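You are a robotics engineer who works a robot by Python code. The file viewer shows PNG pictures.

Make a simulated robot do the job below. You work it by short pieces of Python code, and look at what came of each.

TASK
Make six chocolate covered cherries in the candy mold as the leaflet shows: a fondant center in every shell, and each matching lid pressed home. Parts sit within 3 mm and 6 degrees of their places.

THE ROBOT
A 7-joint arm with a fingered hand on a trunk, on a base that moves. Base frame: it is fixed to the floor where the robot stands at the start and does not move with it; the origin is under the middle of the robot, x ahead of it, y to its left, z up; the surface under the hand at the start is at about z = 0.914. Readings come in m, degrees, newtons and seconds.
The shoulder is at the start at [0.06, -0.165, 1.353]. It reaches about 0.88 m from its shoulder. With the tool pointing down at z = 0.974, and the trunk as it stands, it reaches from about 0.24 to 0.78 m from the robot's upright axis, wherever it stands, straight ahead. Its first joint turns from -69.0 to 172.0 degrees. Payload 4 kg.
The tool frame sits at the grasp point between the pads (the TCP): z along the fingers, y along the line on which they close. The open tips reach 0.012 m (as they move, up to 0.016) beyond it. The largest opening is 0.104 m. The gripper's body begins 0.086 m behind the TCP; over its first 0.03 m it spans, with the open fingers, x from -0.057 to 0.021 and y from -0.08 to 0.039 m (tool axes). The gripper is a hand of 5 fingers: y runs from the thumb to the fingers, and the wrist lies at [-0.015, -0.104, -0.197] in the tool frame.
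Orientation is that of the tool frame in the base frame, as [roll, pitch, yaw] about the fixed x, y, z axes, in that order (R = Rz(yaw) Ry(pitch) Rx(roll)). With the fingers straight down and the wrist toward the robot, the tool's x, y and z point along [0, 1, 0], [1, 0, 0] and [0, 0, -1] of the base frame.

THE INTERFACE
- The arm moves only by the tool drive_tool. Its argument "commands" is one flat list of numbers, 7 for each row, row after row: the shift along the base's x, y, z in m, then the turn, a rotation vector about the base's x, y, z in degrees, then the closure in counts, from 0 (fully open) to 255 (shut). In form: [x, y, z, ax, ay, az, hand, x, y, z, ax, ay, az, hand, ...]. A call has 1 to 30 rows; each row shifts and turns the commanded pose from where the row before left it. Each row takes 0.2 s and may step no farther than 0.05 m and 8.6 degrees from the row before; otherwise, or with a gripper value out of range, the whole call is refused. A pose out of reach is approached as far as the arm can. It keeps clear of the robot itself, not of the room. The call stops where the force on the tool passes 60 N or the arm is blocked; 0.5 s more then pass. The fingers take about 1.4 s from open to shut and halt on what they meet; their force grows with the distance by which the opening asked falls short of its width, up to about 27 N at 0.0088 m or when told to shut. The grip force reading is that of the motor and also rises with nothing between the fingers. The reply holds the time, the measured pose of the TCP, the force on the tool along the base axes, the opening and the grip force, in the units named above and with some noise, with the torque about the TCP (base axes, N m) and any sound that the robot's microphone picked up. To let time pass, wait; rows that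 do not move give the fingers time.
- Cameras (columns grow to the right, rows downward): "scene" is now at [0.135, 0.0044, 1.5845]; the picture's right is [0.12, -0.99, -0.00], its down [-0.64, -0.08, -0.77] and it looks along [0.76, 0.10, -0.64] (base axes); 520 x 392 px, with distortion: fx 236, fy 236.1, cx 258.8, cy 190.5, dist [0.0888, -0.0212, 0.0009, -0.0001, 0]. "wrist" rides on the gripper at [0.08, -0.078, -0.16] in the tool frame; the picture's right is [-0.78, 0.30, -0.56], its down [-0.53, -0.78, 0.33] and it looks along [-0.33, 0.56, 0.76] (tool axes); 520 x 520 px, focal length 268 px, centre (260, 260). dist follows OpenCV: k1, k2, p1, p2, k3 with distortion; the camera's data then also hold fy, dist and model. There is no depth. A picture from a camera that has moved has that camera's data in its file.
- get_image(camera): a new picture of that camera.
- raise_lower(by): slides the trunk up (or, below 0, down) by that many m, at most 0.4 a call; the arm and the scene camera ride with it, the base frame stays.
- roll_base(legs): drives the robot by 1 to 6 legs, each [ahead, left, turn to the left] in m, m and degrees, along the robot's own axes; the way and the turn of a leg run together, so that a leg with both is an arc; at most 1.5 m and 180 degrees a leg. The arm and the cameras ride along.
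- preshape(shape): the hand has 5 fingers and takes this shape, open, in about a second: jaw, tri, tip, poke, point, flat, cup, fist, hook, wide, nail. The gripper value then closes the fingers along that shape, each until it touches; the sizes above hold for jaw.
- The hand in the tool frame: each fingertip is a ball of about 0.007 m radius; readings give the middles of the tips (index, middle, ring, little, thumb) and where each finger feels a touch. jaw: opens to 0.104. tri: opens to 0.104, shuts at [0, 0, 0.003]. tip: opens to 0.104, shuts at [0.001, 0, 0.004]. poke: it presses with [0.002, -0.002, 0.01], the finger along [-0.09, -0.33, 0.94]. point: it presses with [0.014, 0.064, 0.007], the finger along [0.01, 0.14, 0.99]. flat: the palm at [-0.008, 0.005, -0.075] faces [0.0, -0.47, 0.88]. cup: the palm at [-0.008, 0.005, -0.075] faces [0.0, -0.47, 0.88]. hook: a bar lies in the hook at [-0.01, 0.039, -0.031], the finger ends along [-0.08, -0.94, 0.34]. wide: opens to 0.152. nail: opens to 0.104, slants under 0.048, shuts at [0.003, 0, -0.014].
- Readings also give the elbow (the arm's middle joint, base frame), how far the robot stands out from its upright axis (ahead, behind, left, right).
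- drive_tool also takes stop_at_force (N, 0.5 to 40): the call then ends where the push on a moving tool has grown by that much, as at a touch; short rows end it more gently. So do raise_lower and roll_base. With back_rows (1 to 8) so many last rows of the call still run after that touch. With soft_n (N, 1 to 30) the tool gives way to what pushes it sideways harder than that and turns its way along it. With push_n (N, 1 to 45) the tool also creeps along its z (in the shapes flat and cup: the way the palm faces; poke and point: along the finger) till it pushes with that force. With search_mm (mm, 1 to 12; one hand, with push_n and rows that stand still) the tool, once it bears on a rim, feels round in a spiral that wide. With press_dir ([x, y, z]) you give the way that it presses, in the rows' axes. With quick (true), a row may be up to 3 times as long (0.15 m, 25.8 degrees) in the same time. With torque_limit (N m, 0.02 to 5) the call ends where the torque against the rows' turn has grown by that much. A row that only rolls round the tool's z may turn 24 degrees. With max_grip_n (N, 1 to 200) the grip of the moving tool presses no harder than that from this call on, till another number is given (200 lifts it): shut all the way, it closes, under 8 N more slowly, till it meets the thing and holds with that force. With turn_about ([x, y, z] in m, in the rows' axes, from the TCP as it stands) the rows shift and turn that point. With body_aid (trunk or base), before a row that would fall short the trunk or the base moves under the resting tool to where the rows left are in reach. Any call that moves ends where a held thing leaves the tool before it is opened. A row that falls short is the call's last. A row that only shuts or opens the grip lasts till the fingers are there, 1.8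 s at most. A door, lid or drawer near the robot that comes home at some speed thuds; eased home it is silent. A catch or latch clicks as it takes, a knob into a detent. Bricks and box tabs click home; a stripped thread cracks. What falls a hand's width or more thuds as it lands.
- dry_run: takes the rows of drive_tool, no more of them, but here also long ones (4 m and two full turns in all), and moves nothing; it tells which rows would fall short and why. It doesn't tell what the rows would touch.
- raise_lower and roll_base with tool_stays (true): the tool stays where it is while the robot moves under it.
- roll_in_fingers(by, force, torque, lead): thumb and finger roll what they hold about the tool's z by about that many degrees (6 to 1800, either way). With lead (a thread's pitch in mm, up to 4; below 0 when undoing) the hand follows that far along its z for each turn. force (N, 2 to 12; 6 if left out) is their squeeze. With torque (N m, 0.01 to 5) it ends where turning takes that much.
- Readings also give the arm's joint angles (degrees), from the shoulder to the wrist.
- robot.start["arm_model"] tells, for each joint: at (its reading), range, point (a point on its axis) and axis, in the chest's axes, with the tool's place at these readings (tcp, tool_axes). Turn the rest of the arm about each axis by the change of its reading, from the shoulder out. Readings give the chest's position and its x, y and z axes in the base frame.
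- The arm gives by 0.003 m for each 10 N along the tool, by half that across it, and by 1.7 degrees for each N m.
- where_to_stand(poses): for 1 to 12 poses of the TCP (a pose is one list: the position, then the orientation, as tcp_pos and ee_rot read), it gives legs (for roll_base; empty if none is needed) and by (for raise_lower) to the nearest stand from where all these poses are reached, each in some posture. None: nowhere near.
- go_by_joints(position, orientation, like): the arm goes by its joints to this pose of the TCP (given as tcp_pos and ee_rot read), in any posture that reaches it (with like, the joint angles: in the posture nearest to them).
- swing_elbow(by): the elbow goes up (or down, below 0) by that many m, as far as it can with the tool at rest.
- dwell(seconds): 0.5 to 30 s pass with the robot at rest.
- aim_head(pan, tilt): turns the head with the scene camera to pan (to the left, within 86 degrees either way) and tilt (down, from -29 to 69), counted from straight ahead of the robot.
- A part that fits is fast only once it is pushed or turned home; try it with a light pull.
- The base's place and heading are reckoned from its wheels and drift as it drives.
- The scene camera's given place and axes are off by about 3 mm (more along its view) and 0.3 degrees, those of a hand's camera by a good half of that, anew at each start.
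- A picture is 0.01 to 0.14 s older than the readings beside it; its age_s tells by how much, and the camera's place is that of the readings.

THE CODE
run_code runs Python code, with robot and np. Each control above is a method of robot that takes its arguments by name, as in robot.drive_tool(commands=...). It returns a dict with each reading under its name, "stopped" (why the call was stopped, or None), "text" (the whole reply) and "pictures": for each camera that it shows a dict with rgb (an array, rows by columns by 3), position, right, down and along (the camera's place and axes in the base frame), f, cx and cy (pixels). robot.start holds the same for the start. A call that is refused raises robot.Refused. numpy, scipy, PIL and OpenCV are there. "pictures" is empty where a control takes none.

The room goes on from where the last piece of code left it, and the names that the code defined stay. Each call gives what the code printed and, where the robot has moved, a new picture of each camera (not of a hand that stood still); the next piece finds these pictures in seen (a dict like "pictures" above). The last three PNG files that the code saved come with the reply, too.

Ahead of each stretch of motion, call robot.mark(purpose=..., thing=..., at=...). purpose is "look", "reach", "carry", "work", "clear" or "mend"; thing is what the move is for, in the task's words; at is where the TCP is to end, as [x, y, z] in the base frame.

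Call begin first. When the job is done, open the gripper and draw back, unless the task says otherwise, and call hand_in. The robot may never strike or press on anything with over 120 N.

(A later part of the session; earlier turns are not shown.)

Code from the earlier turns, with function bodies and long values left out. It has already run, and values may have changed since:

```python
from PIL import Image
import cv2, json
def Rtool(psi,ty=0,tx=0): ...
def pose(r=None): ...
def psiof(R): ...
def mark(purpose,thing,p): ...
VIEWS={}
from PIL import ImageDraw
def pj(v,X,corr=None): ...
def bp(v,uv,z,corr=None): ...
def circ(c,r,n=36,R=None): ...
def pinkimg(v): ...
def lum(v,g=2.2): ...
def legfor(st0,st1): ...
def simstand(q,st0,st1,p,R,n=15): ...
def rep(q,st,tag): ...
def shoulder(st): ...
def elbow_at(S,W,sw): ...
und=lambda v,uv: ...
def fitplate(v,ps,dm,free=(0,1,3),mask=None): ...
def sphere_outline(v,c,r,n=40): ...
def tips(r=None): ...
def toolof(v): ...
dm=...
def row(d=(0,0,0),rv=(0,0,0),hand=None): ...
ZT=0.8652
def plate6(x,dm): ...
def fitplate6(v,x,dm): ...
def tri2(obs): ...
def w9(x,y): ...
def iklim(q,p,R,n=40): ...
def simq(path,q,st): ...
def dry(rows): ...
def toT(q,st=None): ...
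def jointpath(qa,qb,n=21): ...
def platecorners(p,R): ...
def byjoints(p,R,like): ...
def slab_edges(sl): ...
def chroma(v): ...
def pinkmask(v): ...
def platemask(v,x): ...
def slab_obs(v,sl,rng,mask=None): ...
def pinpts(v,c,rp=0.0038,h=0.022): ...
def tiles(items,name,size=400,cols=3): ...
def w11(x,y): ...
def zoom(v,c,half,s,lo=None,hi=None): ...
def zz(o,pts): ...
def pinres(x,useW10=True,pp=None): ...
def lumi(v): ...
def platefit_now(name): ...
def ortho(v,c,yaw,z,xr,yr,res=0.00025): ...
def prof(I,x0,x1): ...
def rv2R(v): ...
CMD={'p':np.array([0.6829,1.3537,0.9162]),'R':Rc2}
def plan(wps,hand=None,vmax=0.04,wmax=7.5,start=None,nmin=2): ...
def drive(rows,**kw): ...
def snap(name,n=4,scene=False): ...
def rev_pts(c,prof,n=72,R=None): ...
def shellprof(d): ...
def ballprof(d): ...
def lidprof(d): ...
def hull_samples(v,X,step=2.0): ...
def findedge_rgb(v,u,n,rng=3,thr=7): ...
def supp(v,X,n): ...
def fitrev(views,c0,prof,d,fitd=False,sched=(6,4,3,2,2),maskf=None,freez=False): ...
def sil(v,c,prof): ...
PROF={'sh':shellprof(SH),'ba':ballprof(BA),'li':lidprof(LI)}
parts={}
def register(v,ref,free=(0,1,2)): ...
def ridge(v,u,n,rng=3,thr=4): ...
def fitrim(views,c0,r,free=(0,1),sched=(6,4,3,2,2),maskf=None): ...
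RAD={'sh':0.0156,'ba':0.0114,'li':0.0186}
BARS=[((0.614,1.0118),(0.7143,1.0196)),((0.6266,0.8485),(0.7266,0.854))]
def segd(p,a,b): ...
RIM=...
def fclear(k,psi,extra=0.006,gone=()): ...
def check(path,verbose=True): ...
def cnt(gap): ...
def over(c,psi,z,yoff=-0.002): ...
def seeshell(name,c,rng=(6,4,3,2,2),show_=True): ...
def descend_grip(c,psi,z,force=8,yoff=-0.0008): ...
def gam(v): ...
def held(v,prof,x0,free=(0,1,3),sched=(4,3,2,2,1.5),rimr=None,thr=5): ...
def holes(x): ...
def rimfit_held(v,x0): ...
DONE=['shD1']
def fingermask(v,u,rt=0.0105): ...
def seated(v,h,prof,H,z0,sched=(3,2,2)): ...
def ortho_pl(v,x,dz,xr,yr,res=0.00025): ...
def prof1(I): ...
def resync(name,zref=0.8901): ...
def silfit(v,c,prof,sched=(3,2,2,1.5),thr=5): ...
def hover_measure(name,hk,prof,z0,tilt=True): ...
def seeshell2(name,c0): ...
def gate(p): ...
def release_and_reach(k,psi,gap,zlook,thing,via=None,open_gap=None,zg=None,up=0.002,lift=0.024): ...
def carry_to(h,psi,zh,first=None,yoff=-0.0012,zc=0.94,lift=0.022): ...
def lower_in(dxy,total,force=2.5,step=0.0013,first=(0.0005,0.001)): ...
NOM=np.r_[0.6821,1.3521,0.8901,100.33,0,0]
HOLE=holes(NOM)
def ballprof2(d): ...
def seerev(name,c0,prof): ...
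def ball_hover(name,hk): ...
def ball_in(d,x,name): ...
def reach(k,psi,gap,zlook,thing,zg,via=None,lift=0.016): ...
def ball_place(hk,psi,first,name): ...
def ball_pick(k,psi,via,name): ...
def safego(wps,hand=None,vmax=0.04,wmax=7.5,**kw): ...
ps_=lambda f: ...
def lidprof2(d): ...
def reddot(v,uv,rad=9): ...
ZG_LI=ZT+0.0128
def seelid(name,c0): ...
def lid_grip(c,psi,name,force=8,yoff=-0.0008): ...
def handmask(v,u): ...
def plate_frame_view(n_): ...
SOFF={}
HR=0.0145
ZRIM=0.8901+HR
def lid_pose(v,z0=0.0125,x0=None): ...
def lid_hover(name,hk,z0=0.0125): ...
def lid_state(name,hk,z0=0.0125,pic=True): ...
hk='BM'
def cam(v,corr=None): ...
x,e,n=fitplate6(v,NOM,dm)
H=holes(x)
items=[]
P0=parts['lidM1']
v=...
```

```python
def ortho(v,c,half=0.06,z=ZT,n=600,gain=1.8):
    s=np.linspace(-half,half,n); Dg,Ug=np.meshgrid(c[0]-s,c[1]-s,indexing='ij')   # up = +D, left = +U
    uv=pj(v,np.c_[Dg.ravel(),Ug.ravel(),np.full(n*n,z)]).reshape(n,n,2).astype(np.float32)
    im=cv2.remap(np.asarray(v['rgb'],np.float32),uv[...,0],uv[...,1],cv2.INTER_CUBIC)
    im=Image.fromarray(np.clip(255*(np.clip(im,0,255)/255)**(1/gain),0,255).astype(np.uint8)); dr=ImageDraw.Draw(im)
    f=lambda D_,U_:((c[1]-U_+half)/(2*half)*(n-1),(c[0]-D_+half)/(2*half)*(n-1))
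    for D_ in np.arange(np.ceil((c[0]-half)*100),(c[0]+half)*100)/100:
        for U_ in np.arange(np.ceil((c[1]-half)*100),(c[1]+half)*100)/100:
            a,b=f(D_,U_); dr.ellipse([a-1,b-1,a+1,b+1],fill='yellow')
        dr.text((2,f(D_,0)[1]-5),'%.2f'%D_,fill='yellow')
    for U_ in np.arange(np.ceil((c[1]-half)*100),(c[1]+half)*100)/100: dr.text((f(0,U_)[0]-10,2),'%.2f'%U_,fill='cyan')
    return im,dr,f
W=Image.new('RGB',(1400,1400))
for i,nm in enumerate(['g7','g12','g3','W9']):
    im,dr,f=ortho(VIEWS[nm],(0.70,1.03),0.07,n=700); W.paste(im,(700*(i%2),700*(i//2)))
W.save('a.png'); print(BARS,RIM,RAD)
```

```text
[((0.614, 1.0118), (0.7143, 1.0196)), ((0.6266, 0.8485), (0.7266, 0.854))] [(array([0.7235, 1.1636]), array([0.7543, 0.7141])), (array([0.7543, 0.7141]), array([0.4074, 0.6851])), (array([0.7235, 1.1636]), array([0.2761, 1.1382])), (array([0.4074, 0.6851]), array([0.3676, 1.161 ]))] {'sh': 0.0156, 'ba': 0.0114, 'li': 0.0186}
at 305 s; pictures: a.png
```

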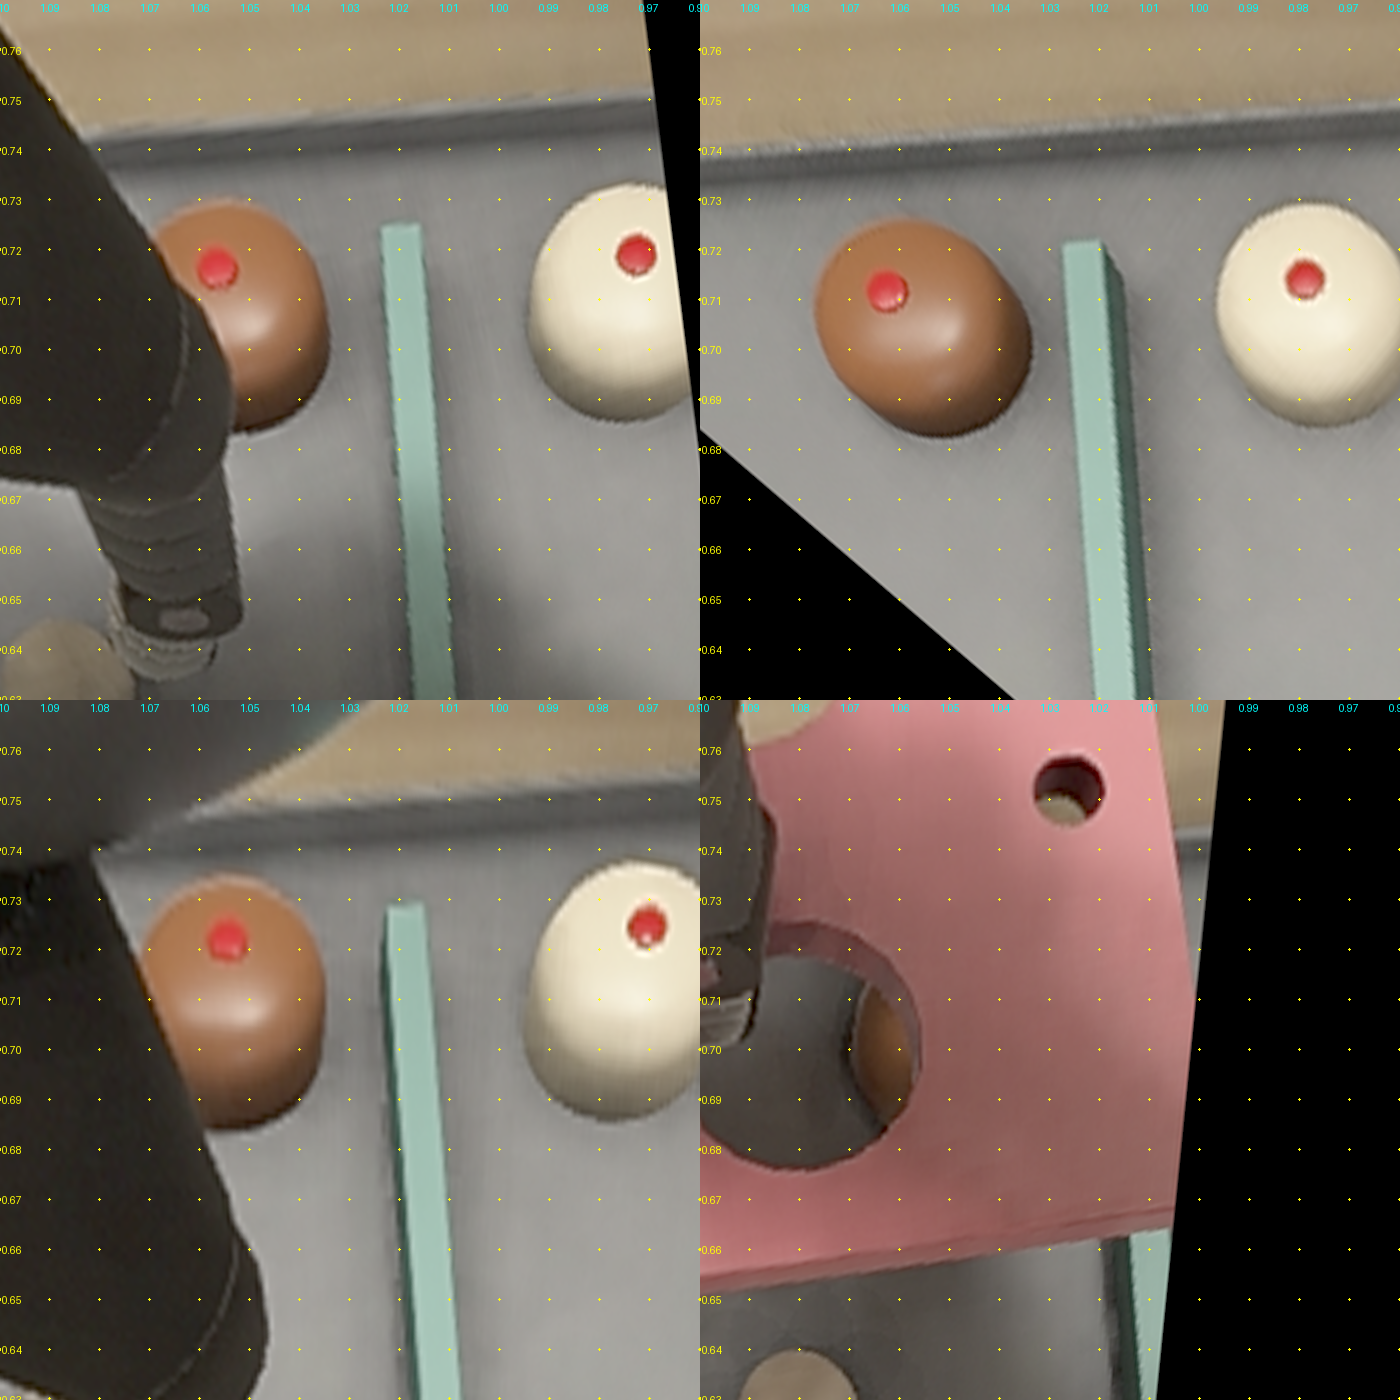

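```python
parts['lidM1']=np.array([0.7012,1.0522,ZT])
p=CMD['p'].copy(); ps0=75; psi=42; cM=parts['lidM1']
tgt=over(cM,psi,ZT+0.044,-0.0008); g=gate(p); g[2]=max(g[2],p[2]+0.028)
w=[(p+[0,0,0.022],None),(g,Rtool(0.85*ps0+0.15*psi)),tgt]
rows,path=plan(w,vmax=0.042); hc,cc,ac,qs=check(path); print(dry(rows))
for q,(pp,RR) in zip(qs,path): print(pp.round(3),'%.0f'%psiof(RR),np.round(q))
```

```text
check: n 13 hand 0.132 cam 0.035 arm-axis 0.100 elbow zmin 1.04 q end [-24.  66.  24. 105.  64. -58.   8.] q2max 71
every row is in reach
[0.71  1.356 0.923] 75 [ 48.  37. -28.  73.  60. -72. -19.]
[0.709 1.354 0.934] 75 [ 49.  37. -28.  74.  60. -73. -19.]
[0.705 1.335 0.937] 75 [ 46.  40. -27.  78.  61. -74. -18.]
[0.699 1.301 0.938] 74 [ 41.  45. -24.  84.  63. -74. -16.]
[0.692 1.26  0.939] 73 [ 35.  51. -20.  90.  67. -73. -15.]
[0.687 1.219 0.94 ] 71 [ 27.  57. -15.  95.  70. -71. -14.]
[0.685 1.185 0.94 ] 70 [ 20.  62. -10.  98.  74. -68. -14.]
[0.686 1.156 0.938] 67 [ 12.  66.  -5. 100.  75. -65. -12.]
[0.688 1.127 0.933] 62 [  0.  70.   3. 102.  76. -60.  -8.]
[0.692 1.099 0.925] 55 [-12.  71.  12. 104.  74. -57.  -2.]
[0.697 1.074 0.917] 48 [-20.  69.  20. 105.  69. -57.   4.]
[0.7   1.058 0.911] 44 [-23.  67.  23. 105.  66. -58.   7.]
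[0.702 1.053 0.909] 42 [-24.  66.  24. 105.  64. -58.   8.]
at 305 s; pictures: scene, wrist
```

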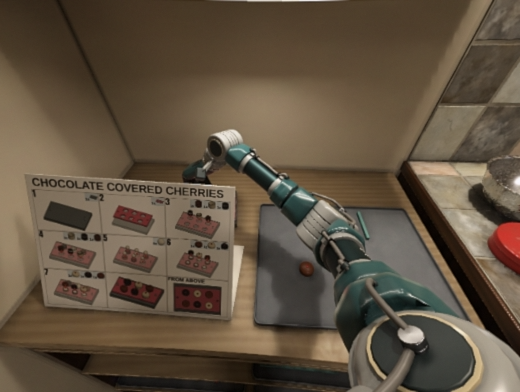

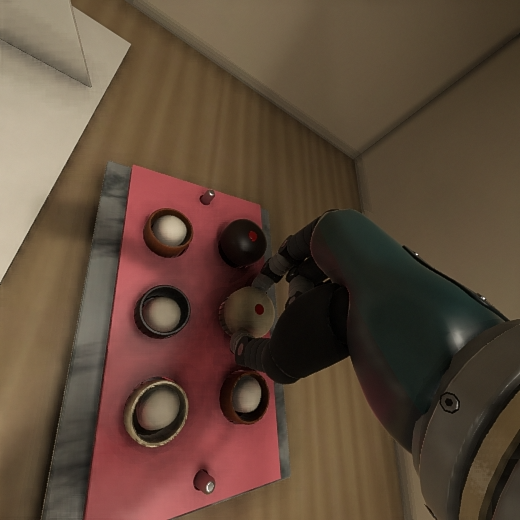

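```python
k='lidM1'; psi=42
r=release_and_reach(k,psi,0.045,ZT+0.044,'milk chocolate lid',via=None,open_gap=0.044,zg=ZG_LI,up=0.0012,lift=0.022)
v,c=seelid('g15',parts[k]); print(c)
im,dr,f=ortho(v,c[:2],0.06,n=800)
d_=np.array([np.cos(np.radians(psi)),np.sin(np.radians(psi))])
for s in (1,-1):
    q_=c[:2]+s*d_*(0.0225+0.007); a,b=f(*q_); rr=0.007/0.12*800; dr.ellipse([a-rr,b-rr,a+rr,b+rr],outline='red')
a,b=f(*c[:2]); rr=0.01855/0.12*800; dr.ellipse([a-rr,b-rr,a+rr,b+rr],outline='lime'); im.save('b.png')
```

```text
t 306.9 tcp [0.7099 1.3574 0.9132] psi 75.3 zax [ 0.003  0.003 -1.   ] F [-0.1, -0.4, -0.8] T [-0.01, -0.02, 0.03] gap 0.0458 gf 0.1 stopped None
   q [47.7, 36.6, -28.7, 73.1, 59.4, -70.8, -19.7] elbow [0.505 0.999 1.038] stand [ 0.062  1.066 44.2    1.211]
    mean force: [-0.1, -0.16, 0.12]
    joints allow a turn about the tool's z of: [150.0, -60.0]
   cmd [0.7095 1.3564 0.9118] psi 75.00 read-cmd mm [0.4 1.  1.4]
   tips [-0.0002, 0.0292, 0.0037] [-0.0001, -0.0298, 0.0027]
check: n 13 hand 0.132 cam 0.035 arm-axis 0.100 elbow zmin 1.04 q end [-24.  66.  25. 105.  64. -58.   8.] q2max 72
t 310.0 tcp [0.7033 1.0529 0.911 ] psi 42.0 zax [-0.001 -0.004 -1.   ] F [0.3, 0.5, 0.5] T [0.02, 0.01, 0.02] gap 0.0463 gf 0.1 stopped None
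   q [-20.7, 64.9, 23.7, 106.2, 62.4, -60.7, 8.4] elbow [0.412 0.745 1.076] stand [ 0.062  1.064 44.2    1.211]
    joints allow a turn about the tool's z of: [160.0, -170.0]
   cmd [0.7018 1.0527 0.9092] psi 42.00 read-cmd mm [1.5 0.2 1.8]
   now [-21.  65.  24. 106.  62. -61.   8.] elb [0.41 0.75 1.08] sw 71 clear 0.240
found [0.6992 1.0514 0.8652] 0.11 85 moved mm [-2.  -0.8  0. ]
by dot [0.6989 1.0514] [-0.3 -0. ]
[0.699  1.0514 0.8652]
at 310 s; pictures: scene, wrist, a.png, b.png
```

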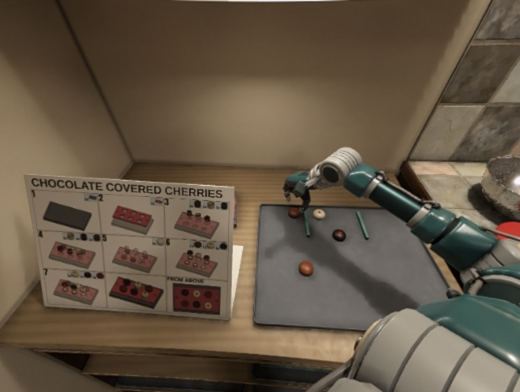

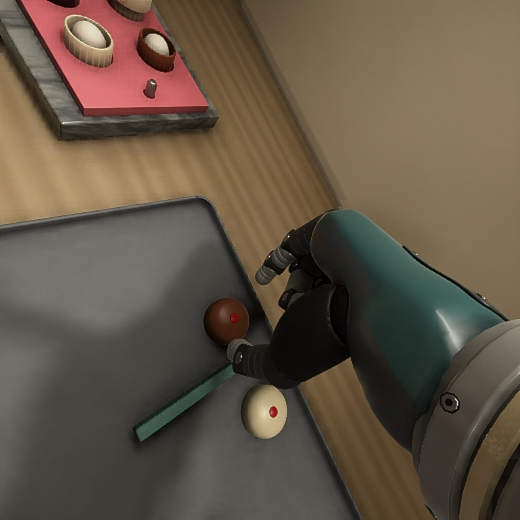

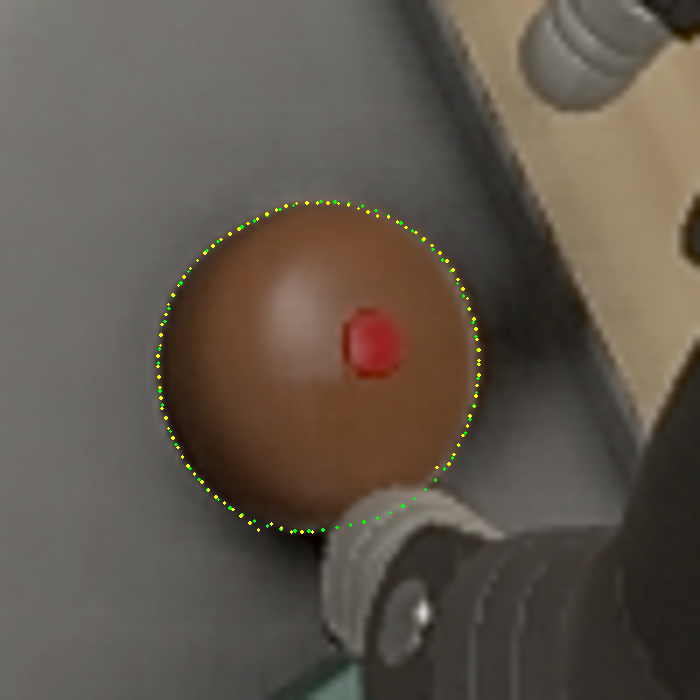

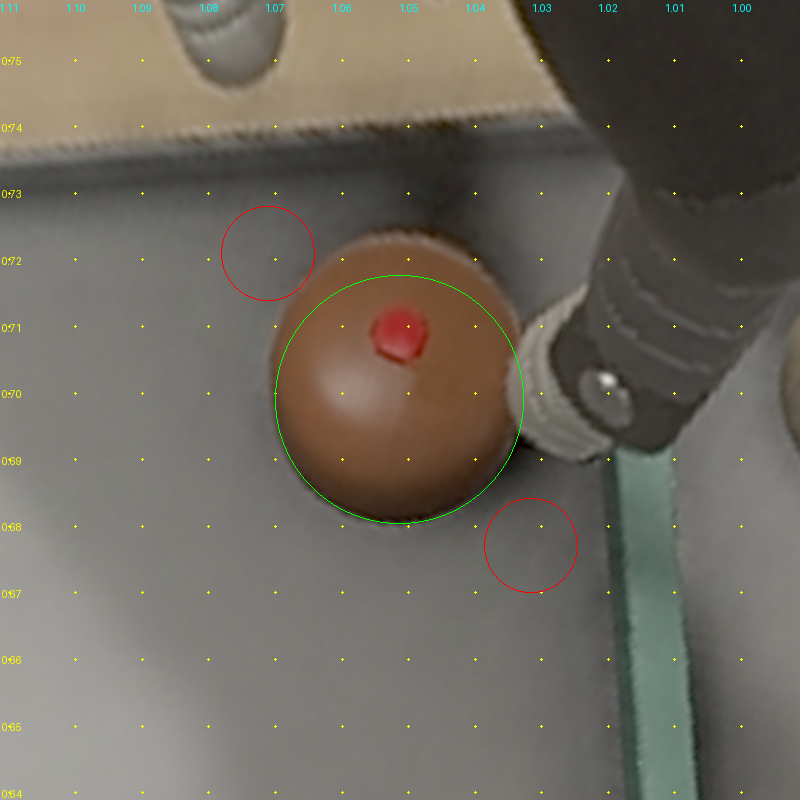

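```python
def lid_grip(c,psi,name,force=8,yoff=-0.0008,n=6):
    p,R=over(c,psi,ZT+0.0165,yoff); mid=np.r_[p[:2],p[2]+0.55*(CMD['p'][2]-p[2])]
    rows,_=plan([(mid,R),(p,R)],vmax=0.008); rows=np.vstack([rows]+[row((0,0,-0.001))]*n)
    r=drive(rows,stop_at_force=2.0); z_before=CMD['p'][2]
    assert pose()[0][2]<ZT+0.016,'stopped high'
    F=r['force'][2]; up=0.0004+max(F,0)*0.0004 if 'touch' in r else 0
    r=drive(([row((0,0,up))] if up else [])+[row(hand=255)]*3,max_grip_n=force); print(r['fingertips'])
    v=snap(name,3); x1,ch,Ro,e,ee,b=lid_pose(v,0.0117); print('in hand',(x1[:3]*1000).round(2),x1[3:].round(1),'%.2f'%e)
    tiles([(v,[(hull_samples(v,rev_pts(ch,PROF['li'],R=Ro))[0],'lime'),(pj(v,ch+Ro@[0,0,0.0183]),'cyan')],pj(v,ch+[0,0,0.008])[0],50,1.8)],'a.png',600,1)
    return r,x1
c=c+[0.0005,0,0]
r,x1=lid_grip(c,psi,'g15b'); DONE.append(k)
```

```text
t 312.8 tcp [0.7    1.053  0.8759] psi 42.0 zax [-0.001 -0.004 -1.   ] F [-0.2, -0.3, 0.8] T [0.0, 0.01, -0.01] gap 0.0463 gf 0.1 stopped None
   q [-20.1, 62.7, 19.7, 104.4, 59.9, -57.1, 7.4] elbow [0.402 0.743 1.063] stand [ 0.062  1.064 44.2    1.211]
    joints allow a turn about the tool's z of: [90.0, -170.0]
   cmd [0.7001 1.0519 0.8757] psi 42.00 read-cmd mm [-0.1  1.   0.2]
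t 314.6 tcp [0.6998 1.0528 0.8762] psi 42.1 zax [-0.003 -0.002 -1.   ] F [0.0, 0.0, 0.5] T [0.01, 0.03, -0.03] gap 0.0313 gf 7.5 stopped None
   q [-20.1, 62.7, 19.7, 104.4, 59.9, -57.1, 7.4] elbow [0.402 0.743 1.063] stand [ 0.062  1.064 44.2    1.211]
    mean force: [0.14, -0.22, 0.18]
    touch: [[-0.0002, 0.0184, 0.0047], -, -, -, [-0.0002, -0.0186, 0.0038]]
    joints allow a turn about the tool's z of: [90.0, -170.0]
   cmd [0.7001 1.0519 0.8757] psi 42.00 read-cmd mm [-0.3  0.9  0.5]
[[-0.0011, 0.0217, 0.0038], [-0.0084, -0.0042, -0.0561], [-0.0251, -0.0061, -0.0641], [-0.0371, -0.0061, -0.0691], [0.0005, -0.0242, 0.0034]]
in hand [-1.22 -0.56 11.7 ] [-2.9 -2.5] 0.09
at 315 s; pictures: scene, wrist, a.png
```

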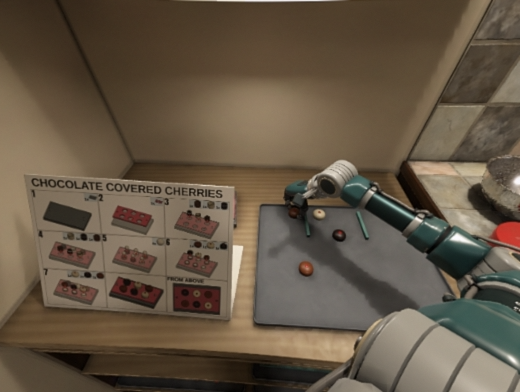

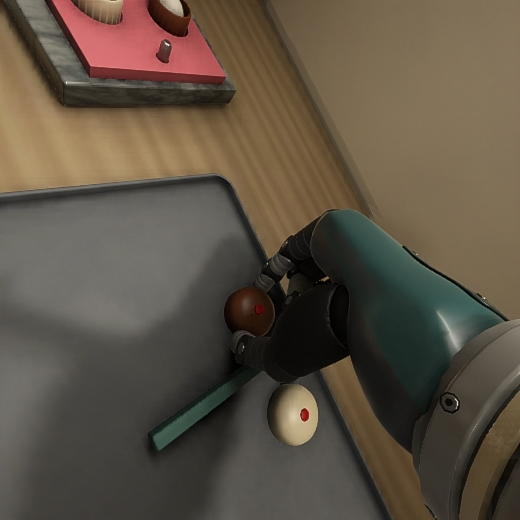

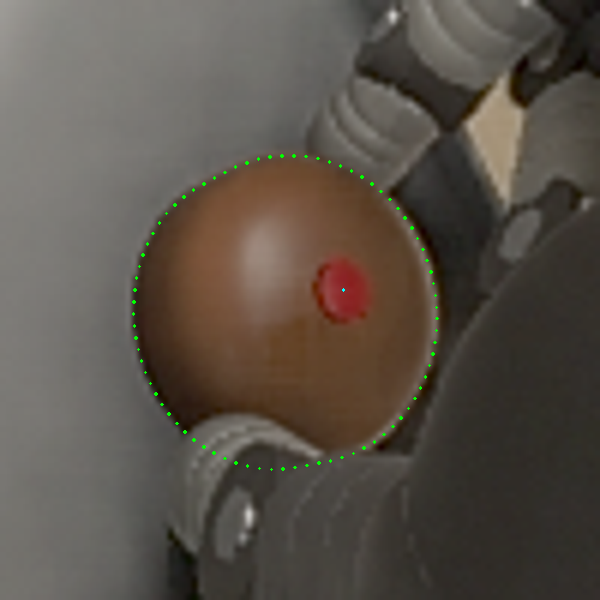

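```python
hk='BR'; h=HOLE[hk]; pp=72
p=CMD['p'].copy(); tgt,R=over(h,pp,ZRIM+0.0195,-0.001)
best=None
for via in [[((0.702,1.075,0.922),44),((0.70,1.19,0.94),66)],[((0.715,1.07,0.922),42),((0.705,1.19,0.94),68)],[((0.725,1.05,0.922),38),((0.70,1.19,0.94),68)]]:
    w=[(p+[0,0,0.022],None)]+[(a,Rtool(b)) for a,b in via]+[(np.r_[tgt[:2]-[0,0.012],0.939],R),(tgt,R)]
    rows,path=plan(w,vmax=0.035); hc,cc,ac,qs=check(path); dd=dry(rows); print(dd)
    if max(q[1] for q in qs)<77 and dd.startswith('every row') and hc>0.012 and cc>0.015 and ac>0.062 and abs(qs[-1][2]+22)<25: best=w; break
assert best is not None
mark('carry','milk chocolate lid',np.r_[h[:2],ZRIM+0.006])
r=safego(best,vmax=0.035)
v,x,xh,d=lid_hover('h15',hk,0.0115)
```

```text
check: n 11 hand 0.143 cam 0.046 arm-axis 0.132 elbow zmin 1.05 q end [ 44.  45. -28.  78.  64. -70. -17.] q2max 72
every row is in reach
check: n 11 hand 0.143 cam 0.046 arm-axis 0.132 elbow zmin 1.05 q end [ 44.  45. -28.  78.  64. -70. -17.] q2max 72
t 317.2 tcp [0.7199 1.3011 0.9244] psi 72.0 zax [-0. -0. -1.] F [-1.0, -0.2, 0.2] T [-0.01, -0.01, 0.0] gap 0.0315 gf 8.1 stopped None
   q [43.6, 44.5, -26.6, 79.5, 63.1, -71.2, -16.8] elbow [0.512 0.952 1.046] stand [ 0.062  1.064 44.2    1.211]
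    touch: [[0.0005, 0.0183, 0.004], -, -, -, [-0.0008, -0.019, 0.0053]]
    joints allow a turn about the tool's z of: [110.0, -70.0]
   cmd [0.7209 1.3033 0.9241] psi 72.00 read-cmd mm [-1.  -2.3  0.3]
   now [ 44.  44. -27.  80.  63. -71. -17.] elb [0.51 0.95 1.05] sw 51 clear 0.129
plate [  0.6827   1.3535   0.8896 100.4318   0.2661  -0.1159] 0.14 147 diff [ 0.6  1.4 -0.5]
lid in hand [-0.69 -1.16 11.5 ] tilt [-1.1 -3.6] 0.13 bias 0.01 offset to rim mm [ 0.16  2.38 -8.61]
at 317 s; pictures: scene, wrist, a.png
```

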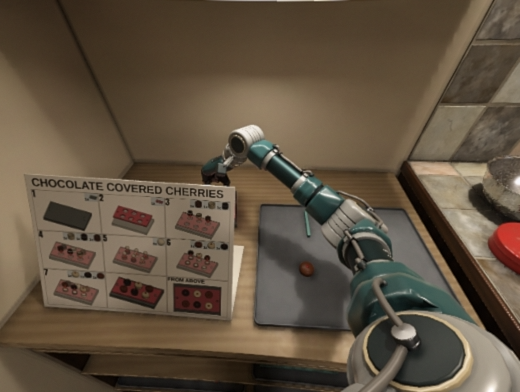

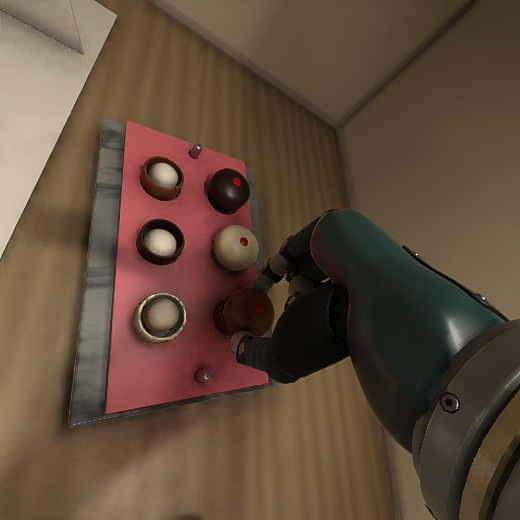

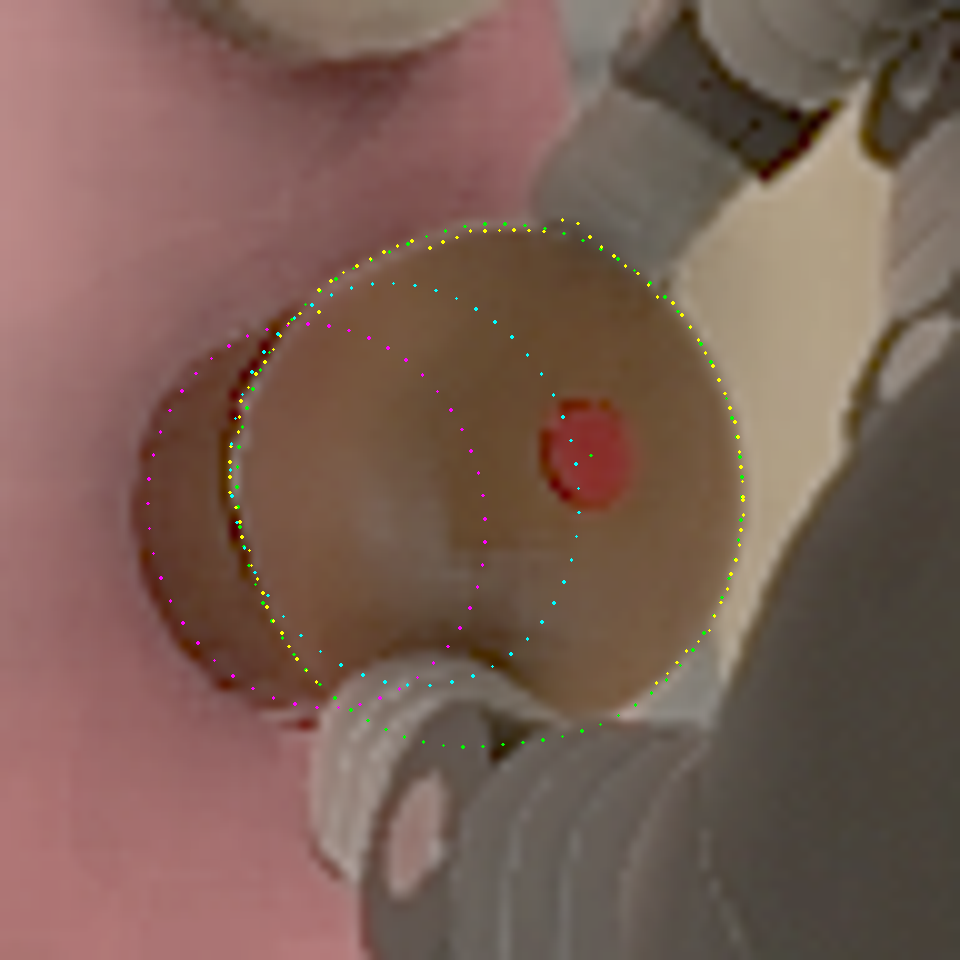

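```python
dxy=d[:2]-0.5*(x[:2]-NOM[:2])+[-0.0007,0]; print(dxy)
mark('work','milk chocolate lid',np.r_[HOLE[hk][:2],ZRIM+0.006])
r=lower_in(dxy,-d[2]+0.0095,force=6,step=0.0009,first=(0.0012,0.0015))
v,x,xh,o=lid_state('s15',hk,0.0115)
```

```text
[-0.0008  0.0017]
t 321.5 tcp [0.7201 1.3041 0.9121] psi 72.0 zax [-0. -0. -1.] F [0.1, -0.1, 2.4] T [-0.01, 0.05, 0.02] gap 0.0332 gf 8.2 stopped stopped in row 19: the force on the tool changed by as much as was asked; the commanded pose now lies on the row's line, as far along as the tool got
   q [43.1, 43.6, -27.0, 78.2, 62.5, -69.9, -17.5] elbow [0.505 0.955 1.04 ] stand [ 0.062  1.063 44.2    1.211]
    touch: [[-0.0013, 0.0181, 0.0028], -, -, -, [-0.0017, -0.0194, 0.0036]]
    joints allow a turn about the tool's z of: [120.0, -70.0]
    stopped in row 19: the force on the tool changed by as much as was asked; the commanded pose now lies on the row's line, as far along as the tool got
   (commanded z re-read)
   cmd [0.72   1.305  0.9114] psi 72.00 read-cmd mm [ 0.1 -0.9  0.7]
   plate [  0.6814   1.3512   0.8888 100.4921   0.2106  -0.0506] 0.13 tcp over plate mm 22.6 cmd z 0.9116
   lid in hand [-1.88 -0.36 11.49] tilt [1.  4.3] 0.20 lid foot from rim centre mm [ 1.62  2.   -3.25]
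at 321 s; pictures: scene, wrist, a.png
```

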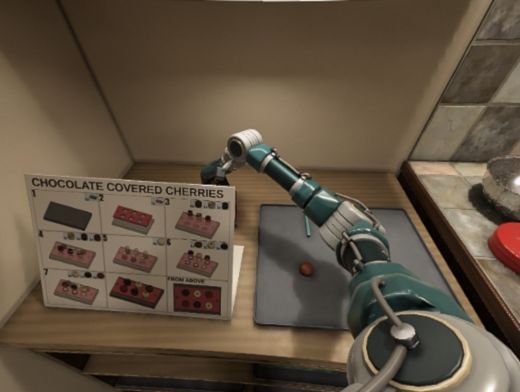

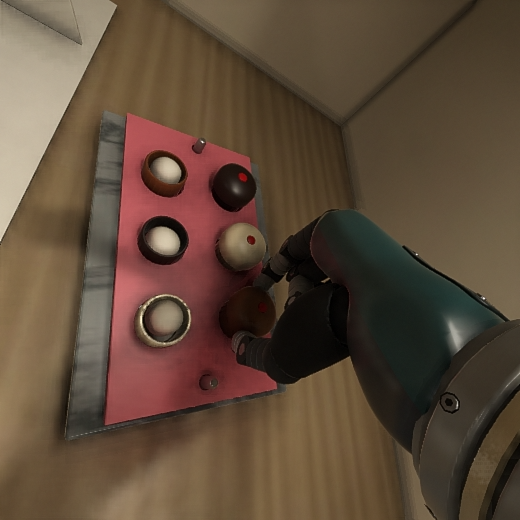

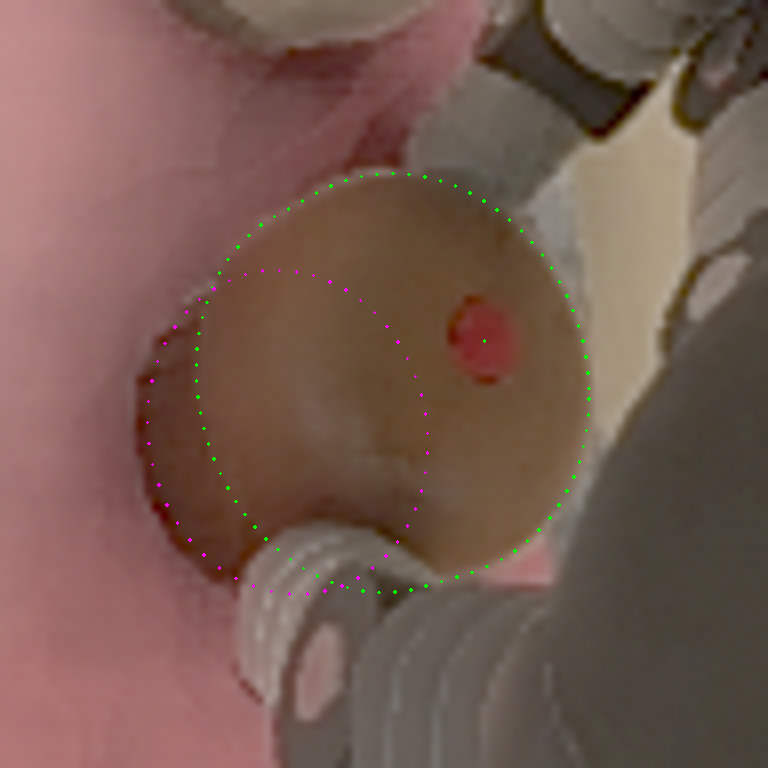

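```python
mark('mend','milk chocolate lid',np.r_[HOLE[hk][:2],ZRIM+0.006])
r=drive([row((0,-0.0002,0.0018)),row((-0.0006,-0.001,0.0014)),row((-0.0004,-0.0008,0.0003))])
v,x,xh,d=lid_hover('h15b',hk,0.0115)
```

```text
t 322.3 tcp [0.7172 1.3041 0.9143] psi 72.0 zax [-0. -0. -1.] F [0.0, 0.5, -1.0] T [0.02, -0.02, 0.01] gap 0.0327 gf 8.1 stopped None
   q [42.7, 44.1, -26.7, 79.3, 62.6, -70.2, -17.0] elbow [0.506 0.951 1.039] stand [ 0.062  1.063 44.2    1.211]
    touch: [[-0.0014, 0.0174, 0.0021], -, -, -, [-0.0016, -0.019, 0.0029]]
    joints allow a turn about the tool's z of: [170.0, -70.0]
   cmd [0.719  1.303  0.9151] psi 72.00 read-cmd mm [-1.8  1.1 -0.8]
plate [  0.6826   1.3507   0.8907 100.4518   0.2838  -0.0178] 0.13 144 diff [ 0.5 -1.4  0.6]
lid in hand [-1.76 -0.51 11.51] tilt [0.5 3.4] 0.10 bias 0.11 offset to rim mm [ 0.7  -0.38  1.29]
at 322 s; pictures: scene, wrist, a.png
```

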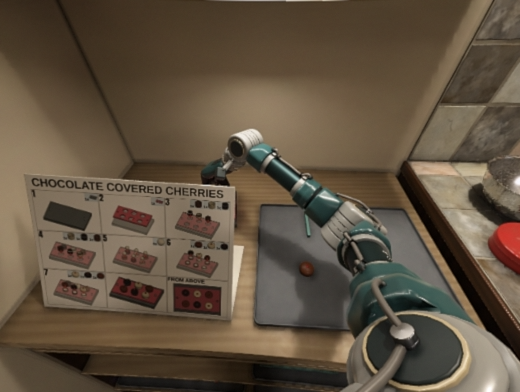

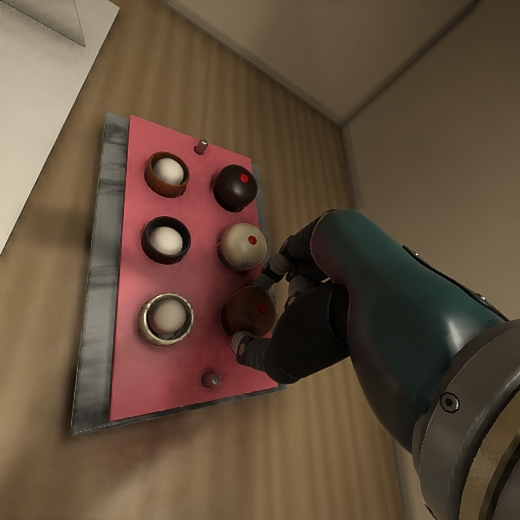

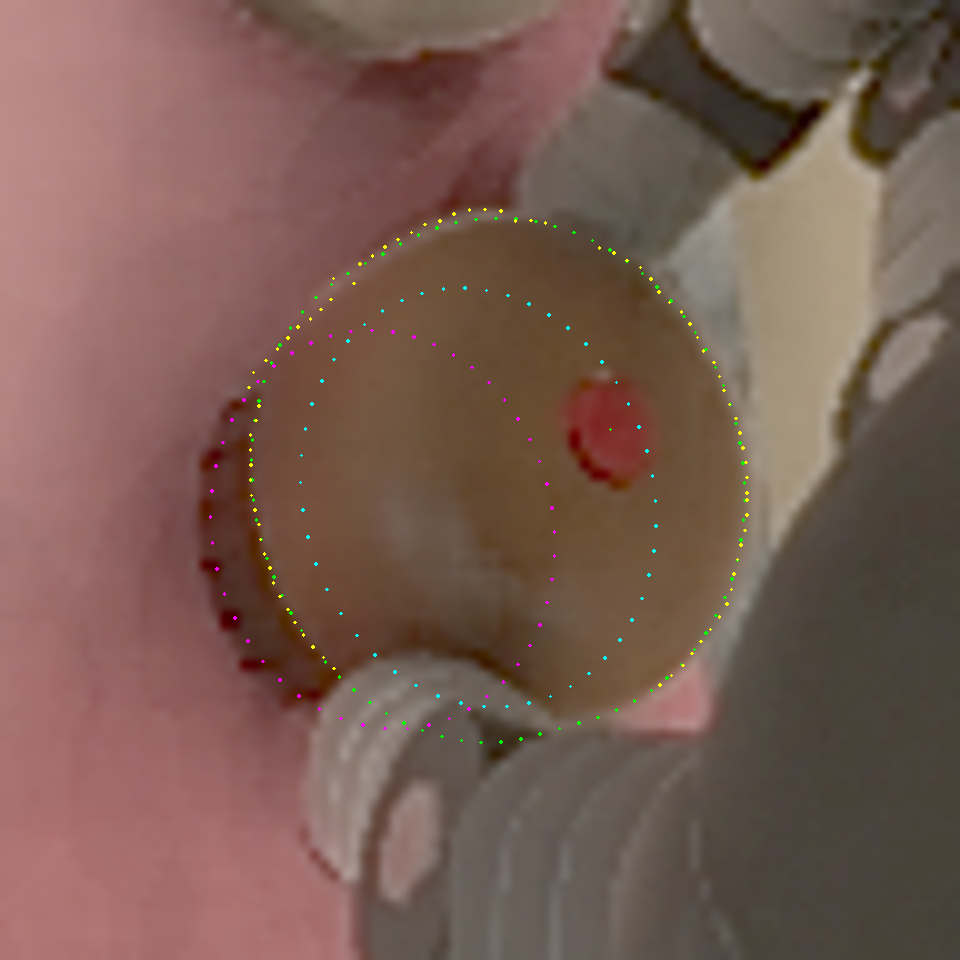

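```python
R0_=CMD['R'].copy(); R1_=R0_@rv2R([-4.5,-1.0,0]); piv=np.array([xh[0],xh[1],0.009])
p1=CMD['p']+R0_@piv-R1_@piv+[0,-0.0002,0]
rows,path=plan([(p1,R1_)],vmax=0.002,wmax=2.5); print(rows.round(4)); check(path); print(dry(rows))
r=drive(rows,stop_at_force=4)
v,x,xh,d=lid_hover('h15c',hk,0.0115)
_,ch,Ro,_,_,_=lid_pose(v,0.0115); print('lid axis',np.degrees(Ro[:2,2]).round(1))
```

```text
[[ -0.0003  -0.      -0.      -0.0702  -1.3268  -0.     255.    ]
 [ -0.0005  -0.      -0.      -0.1261  -2.3829   0.     255.    ]
 [ -0.0002  -0.      -0.      -0.0473  -0.8936  -0.     255.    ]]
check: n 3 hand 0.166 cam 0.069 arm-axis 0.132 elbow zmin 1.03 q end [ 39.  45. -24.  82.  64. -65. -18.] q2max 45
every row is in reach
t 323.4 tcp [0.7184 1.3022 0.9171] psi 72.1 zax [ 0.039  0.068 -0.997] F [0.1, 0.0, -0.2] T [0.02, 0.0, 0.02] gap 0.0325 gf 8.1 stopped None
   q [38.8, 45.5, -24.3, 82.6, 63.3, -65.4, -17.4] elbow [0.5   0.936 1.034] stand [ 0.062  1.063 44.2    1.211]
    touch: [[0.0003, 0.0178, 0.0036], -, -, -, [-0.0013, -0.0188, 0.0035]]
    joints allow a turn about the tool's z of: [120.0, -80.0]
   cmd [0.7187 1.3022 0.9151] psi 72.04 read-cmd mm [-0.3  0.   2. ]
plate [  0.683    1.3516   0.8892 100.4648   0.1516  -0.0152] 0.11 136 diff [ 0.9 -0.5 -0.9]
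lid in hand [-2.12 -0.44 11.49] tilt [-1.7  3.1] 0.10 bias 0.04 offset to rim mm [ 0.62  0.63 -0.14]
lid axis [-2.9 -0.5]
at 323 s; pictures: scene, wrist, a.png
```

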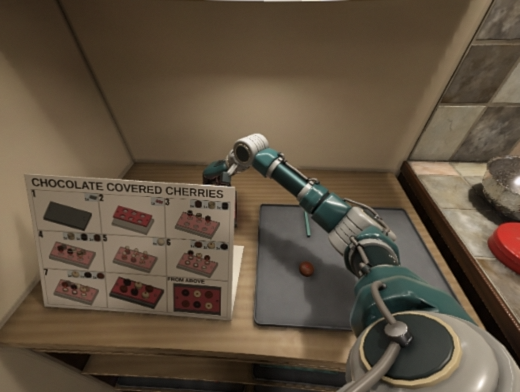

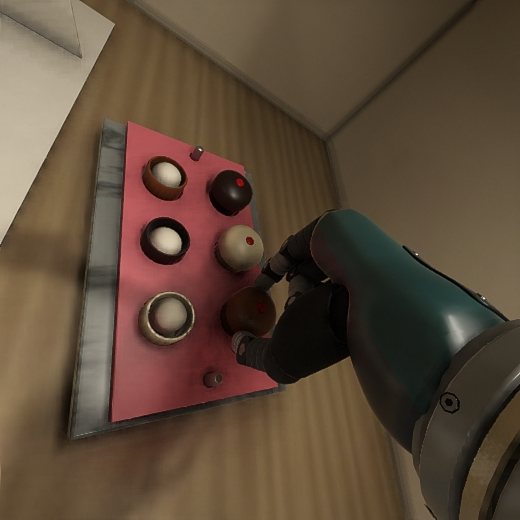

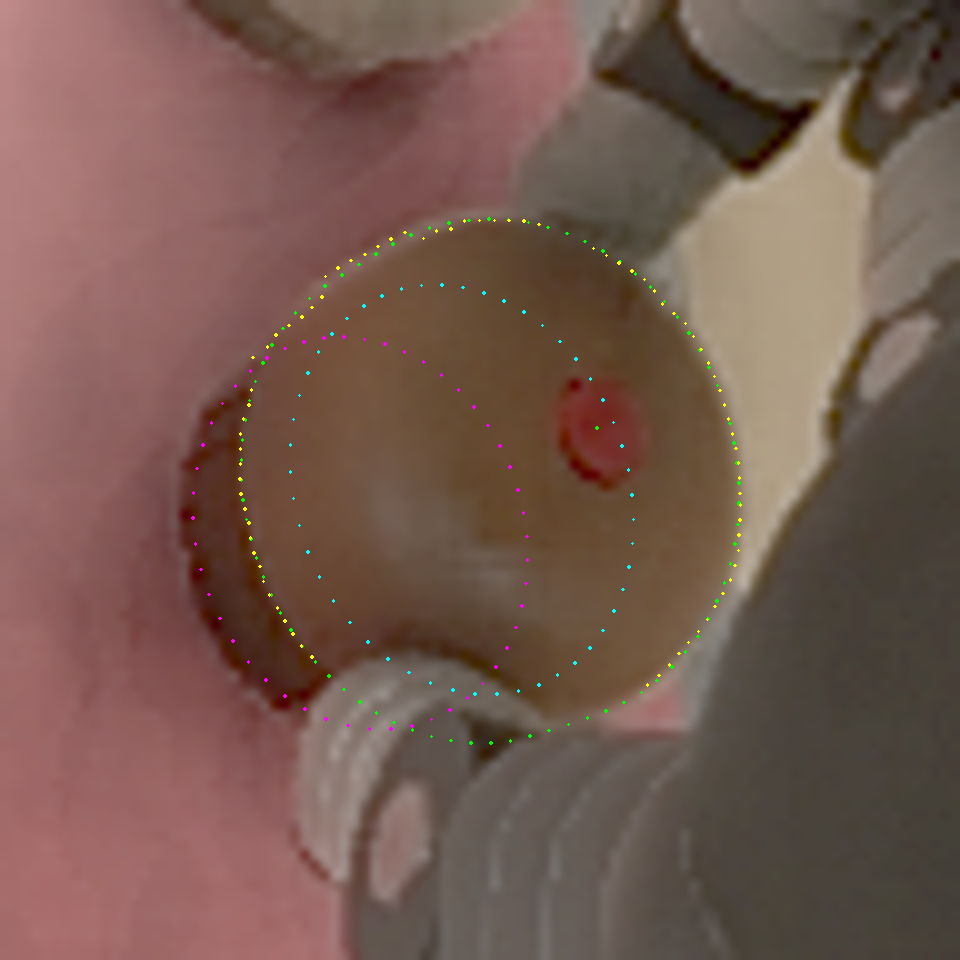

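```python
mark('work','milk chocolate lid',np.r_[HOLE[hk][:2],ZRIM+0.006])
r=lower_in((-0.0005,-0.0001),0.0105,force=6,step=0.0007,first=(0.0008,0.0008))
v,x,xh,o=lid_state('s15b',hk,0.0115)
_,ch,Ro,_,_,_=lid_pose(v,0.0115); print('lid axis',np.degrees(Ro[:2,2]).round(1))
```

```text
t 326.9 tcp [0.7186 1.3016 0.9094] psi 72.1 zax [ 0.039  0.068 -0.997] F [0.5, -0.3, 2.0] T [0.02, -0.02, 0.01] gap 0.03 gf 7.5 stopped stopped in row 15: the force on the tool changed by as much as was asked; the commanded pose now lies on the row's line, as far along as the tool got
   q [38.4, 45.3, -24.3, 82.1, 63.3, -64.8, -17.9] elbow [0.5   0.938 1.032] stand [ 0.062  1.063 44.2    1.211]
    touch: [[0.0001, 0.0182, 0.0039], -, -, -, [-0.0012, -0.0182, 0.0039]]
    joints allow a turn about the tool's z of: [180.0, -80.0]
    heard: snap
    stopped in row 15: the force on the tool changed by as much as was asked; the commanded pose now lies on the row's line, as far along as the tool got
   (commanded z re-read)
   cmd [0.7182 1.3021 0.9088] psi 72.04 read-cmd mm [ 0.4 -0.5  0.6]
   plate [  0.6817   1.3516   0.8882 100.4087   0.1283  -0.0823] 0.14 tcp over plate mm 20.6 cmd z 0.9098
   lid in hand [-1.68 -0.03 11.51] tilt [0.  1.8] 0.17 lid foot from rim centre mm [-0.11 -0.13 -5.32]
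lid axis [-1.7 -2.3]
at 327 s; pictures: scene, wrist, a.png
```

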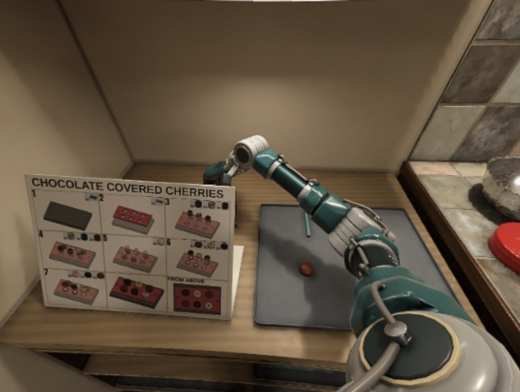

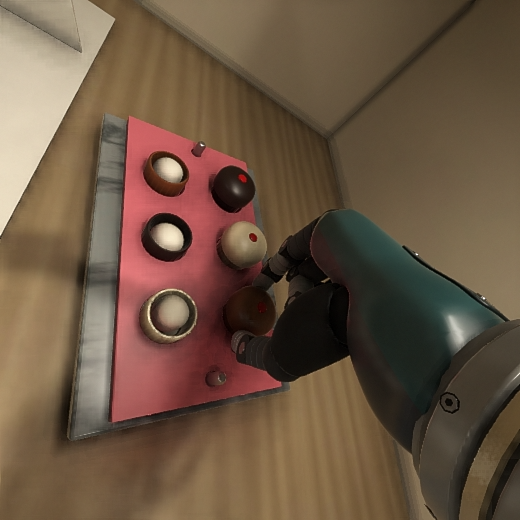

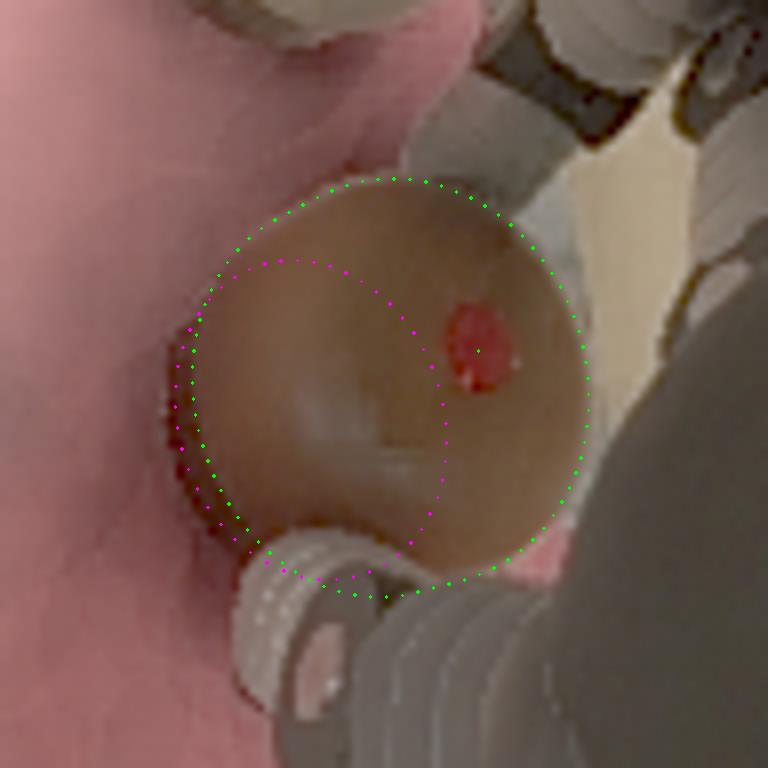

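```python
def dotrays(names,hk_):
    out=[]
    for nm in names:
        v=VIEWS[nm]
        if '_x' not in v: v['_x']=fitplate6(v,NOM,dm)[0]
        x=v['_x']; Rp=plate6(x,dm)[2]; h_=holes(x)[hk_]
        uv=reddot(v,pj(v,h_+Rp@[0,0,0.027])[0],8); C_=cam(v)[0]; Q=bp(v,uv,h_[2]+0.027)
        a=Rp.T@(C_-h_); b=Rp.T@(Q-h_); u=(b-a)/np.linalg.norm(b-a); out.append((a,u,b,nm))
    return out
def tri(rays):
    A_=sum(np.eye(3)-np.outer(u,u) for a,u,b,n in rays); b_=sum((np.eye(3)-np.outer(u,u))@a for a,u,b,n in rays); X_=np.linalg.solve(A_,b_)
    return X_,[np.linalg.norm(np.cross(X_-a,u))*1000 for a,u,b,n in rays]
for hk_,names in [('BL',['h13b','h13f','h14','s14','s14b','h15','s15','h15b','h15c','s15b']),('BM',['s14','s14b','h15','s15','h15b','h15c','s15b']),('BR',['s15b'])]:
    rays=dotrays(names,hk_); print(hk_,[(n,(b[:2]*1000).round(1).tolist()) for a,u,b,n in rays])
    if len(rays)>1: X_,e_=tri(rays); print('   ',(X_*1000).round(2),np.round(e_,2))
```

```text
BL [('h13b', [1.4, 0.6]), ('h13f', [1.7, 0.9]), ('h14', [1.5, 0.6]), ('s14', [1.2, 0.4]), ('s14b', [1.4, 0.1]), ('h15', [1.6, 0.7]), ('s15', [1.7, 0.5]), ('h15b', [1.8, 0.5]), ('h15c', [2.0, 0.3]), ('s15b', [1.9, 0.4])]
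    [ 1.14  0.96 27.67] [0.02 0.5  0.1  0.37 0.38 0.13 0.05 0.06 0.15 0.03]
BM [('s14', [0.2, -1.7]), ('s14b', [0.3, -1.5]), ('h15', [0.3, -1.2]), ('s15', [0.4, -1.2]), ('h15b', [0.5, -1.4]), ('h15c', [0.4, -1.4]), ('s15b', [0.5, -1.6])]
    [ 0.08 -0.97 27.68] [0.26 0.1  0.17 0.17 0.08 0.06 0.07]
BR [('s15b', [0.0, 0.3])]
at 327 s; pictures: none, as the robot has not moved
```

```python
v=VIEWS['s15b']; x=v['_x']; print(dm)
pin=bp(v,np.array([216.5,378.5]),x[2]+0.006); th=CMD['p']+CMD['R']@[0,-0.030,0.003]; print('pin',pin,'thumb open',th,'gap mm',(np.linalg.norm((pin-th)[:2])-0.007-0.004)*1000)
assert np.linalg.norm((pin-th)[:2])>0.0125
k='lidM2'; psi=90
r=release_and_reach(k,psi,0.049,ZT+0.044,'milk chocolate lid',via=(0.60,1.08,0.93),open_gap=0.043,zg=ZG_LI,up=0.0012,lift=0.022)
v,c=seelid('g16',parts[k]); print(c)
```

```text
[0.2195 0.1157 0.0558 0.0579 0.0166 0.0967 0.0046]
pin [0.6994 1.2564 0.8942] thumb open [0.7091 1.2738 0.9045] gap mm 8.94596690359347
t 328.0 tcp [0.7185 1.3019 0.9091] psi 72.1 zax [ 0.038  0.066 -0.997] F [0.4, -0.1, -0.5] T [-0.01, -0.03, 0.04] gap 0.04 gf 0.1 stopped None
   q [38.4, 45.3, -24.4, 82.2, 63.2, -64.8, -17.8] elbow [0.5   0.938 1.032] stand [ 0.062  1.064 44.2    1.211]
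    mean force: [0.41, 0.15, 0.5]
    joints allow a turn about the tool's z of: [120.0, -80.0]
   cmd [0.7182 1.3021 0.911 ] psi 72.04 read-cmd mm [ 0.4 -0.2 -1.9]
   tips [-0.0018, 0.0293, 0.0049] [-0.0011, -0.0301, 0.0025]
check: n 14 hand 0.109 cam 0.047 arm-axis 0.133 elbow zmin 1.04 q end [-45.  49.  47. 126.  89. -74. -44.] q2max 75
t 332.0 tcp [0.512  1.0232 0.9068] psi 90.2 zax [-0.     0.002 -1.   ] F [1.4, -1.1, -0.5] T [0.0, 0.0, 0.02] gap 0.0497 gf 0.0 stopped None
   q [-41.1, 46.1, 46.1, 126.4, 86.9, -77.9, -43.8] elbow [0.29  0.708 1.033] stand [ 0.06   1.062 44.2    1.21 ]
    joints allow a turn about the tool's z of: [50.0, -170.0]
   cmd [0.513  1.0238 0.9092] psi 90.00 read-cmd mm [-1.  -0.6 -2.4]
   now [-41.  46.  46. 126.  87. -78. -44.] elb [0.29 0.71 1.03] sw 64 clear 0.273
found [0.5143 1.0234 0.8652] 0.20 92 moved mm [1.3 0.4 0. ]
by dot [0.5141 1.0229] [-0.2 -0.5]
[0.5142 1.0232 0.8652]
at 332 s; pictures: scene, wrist, a.png
```

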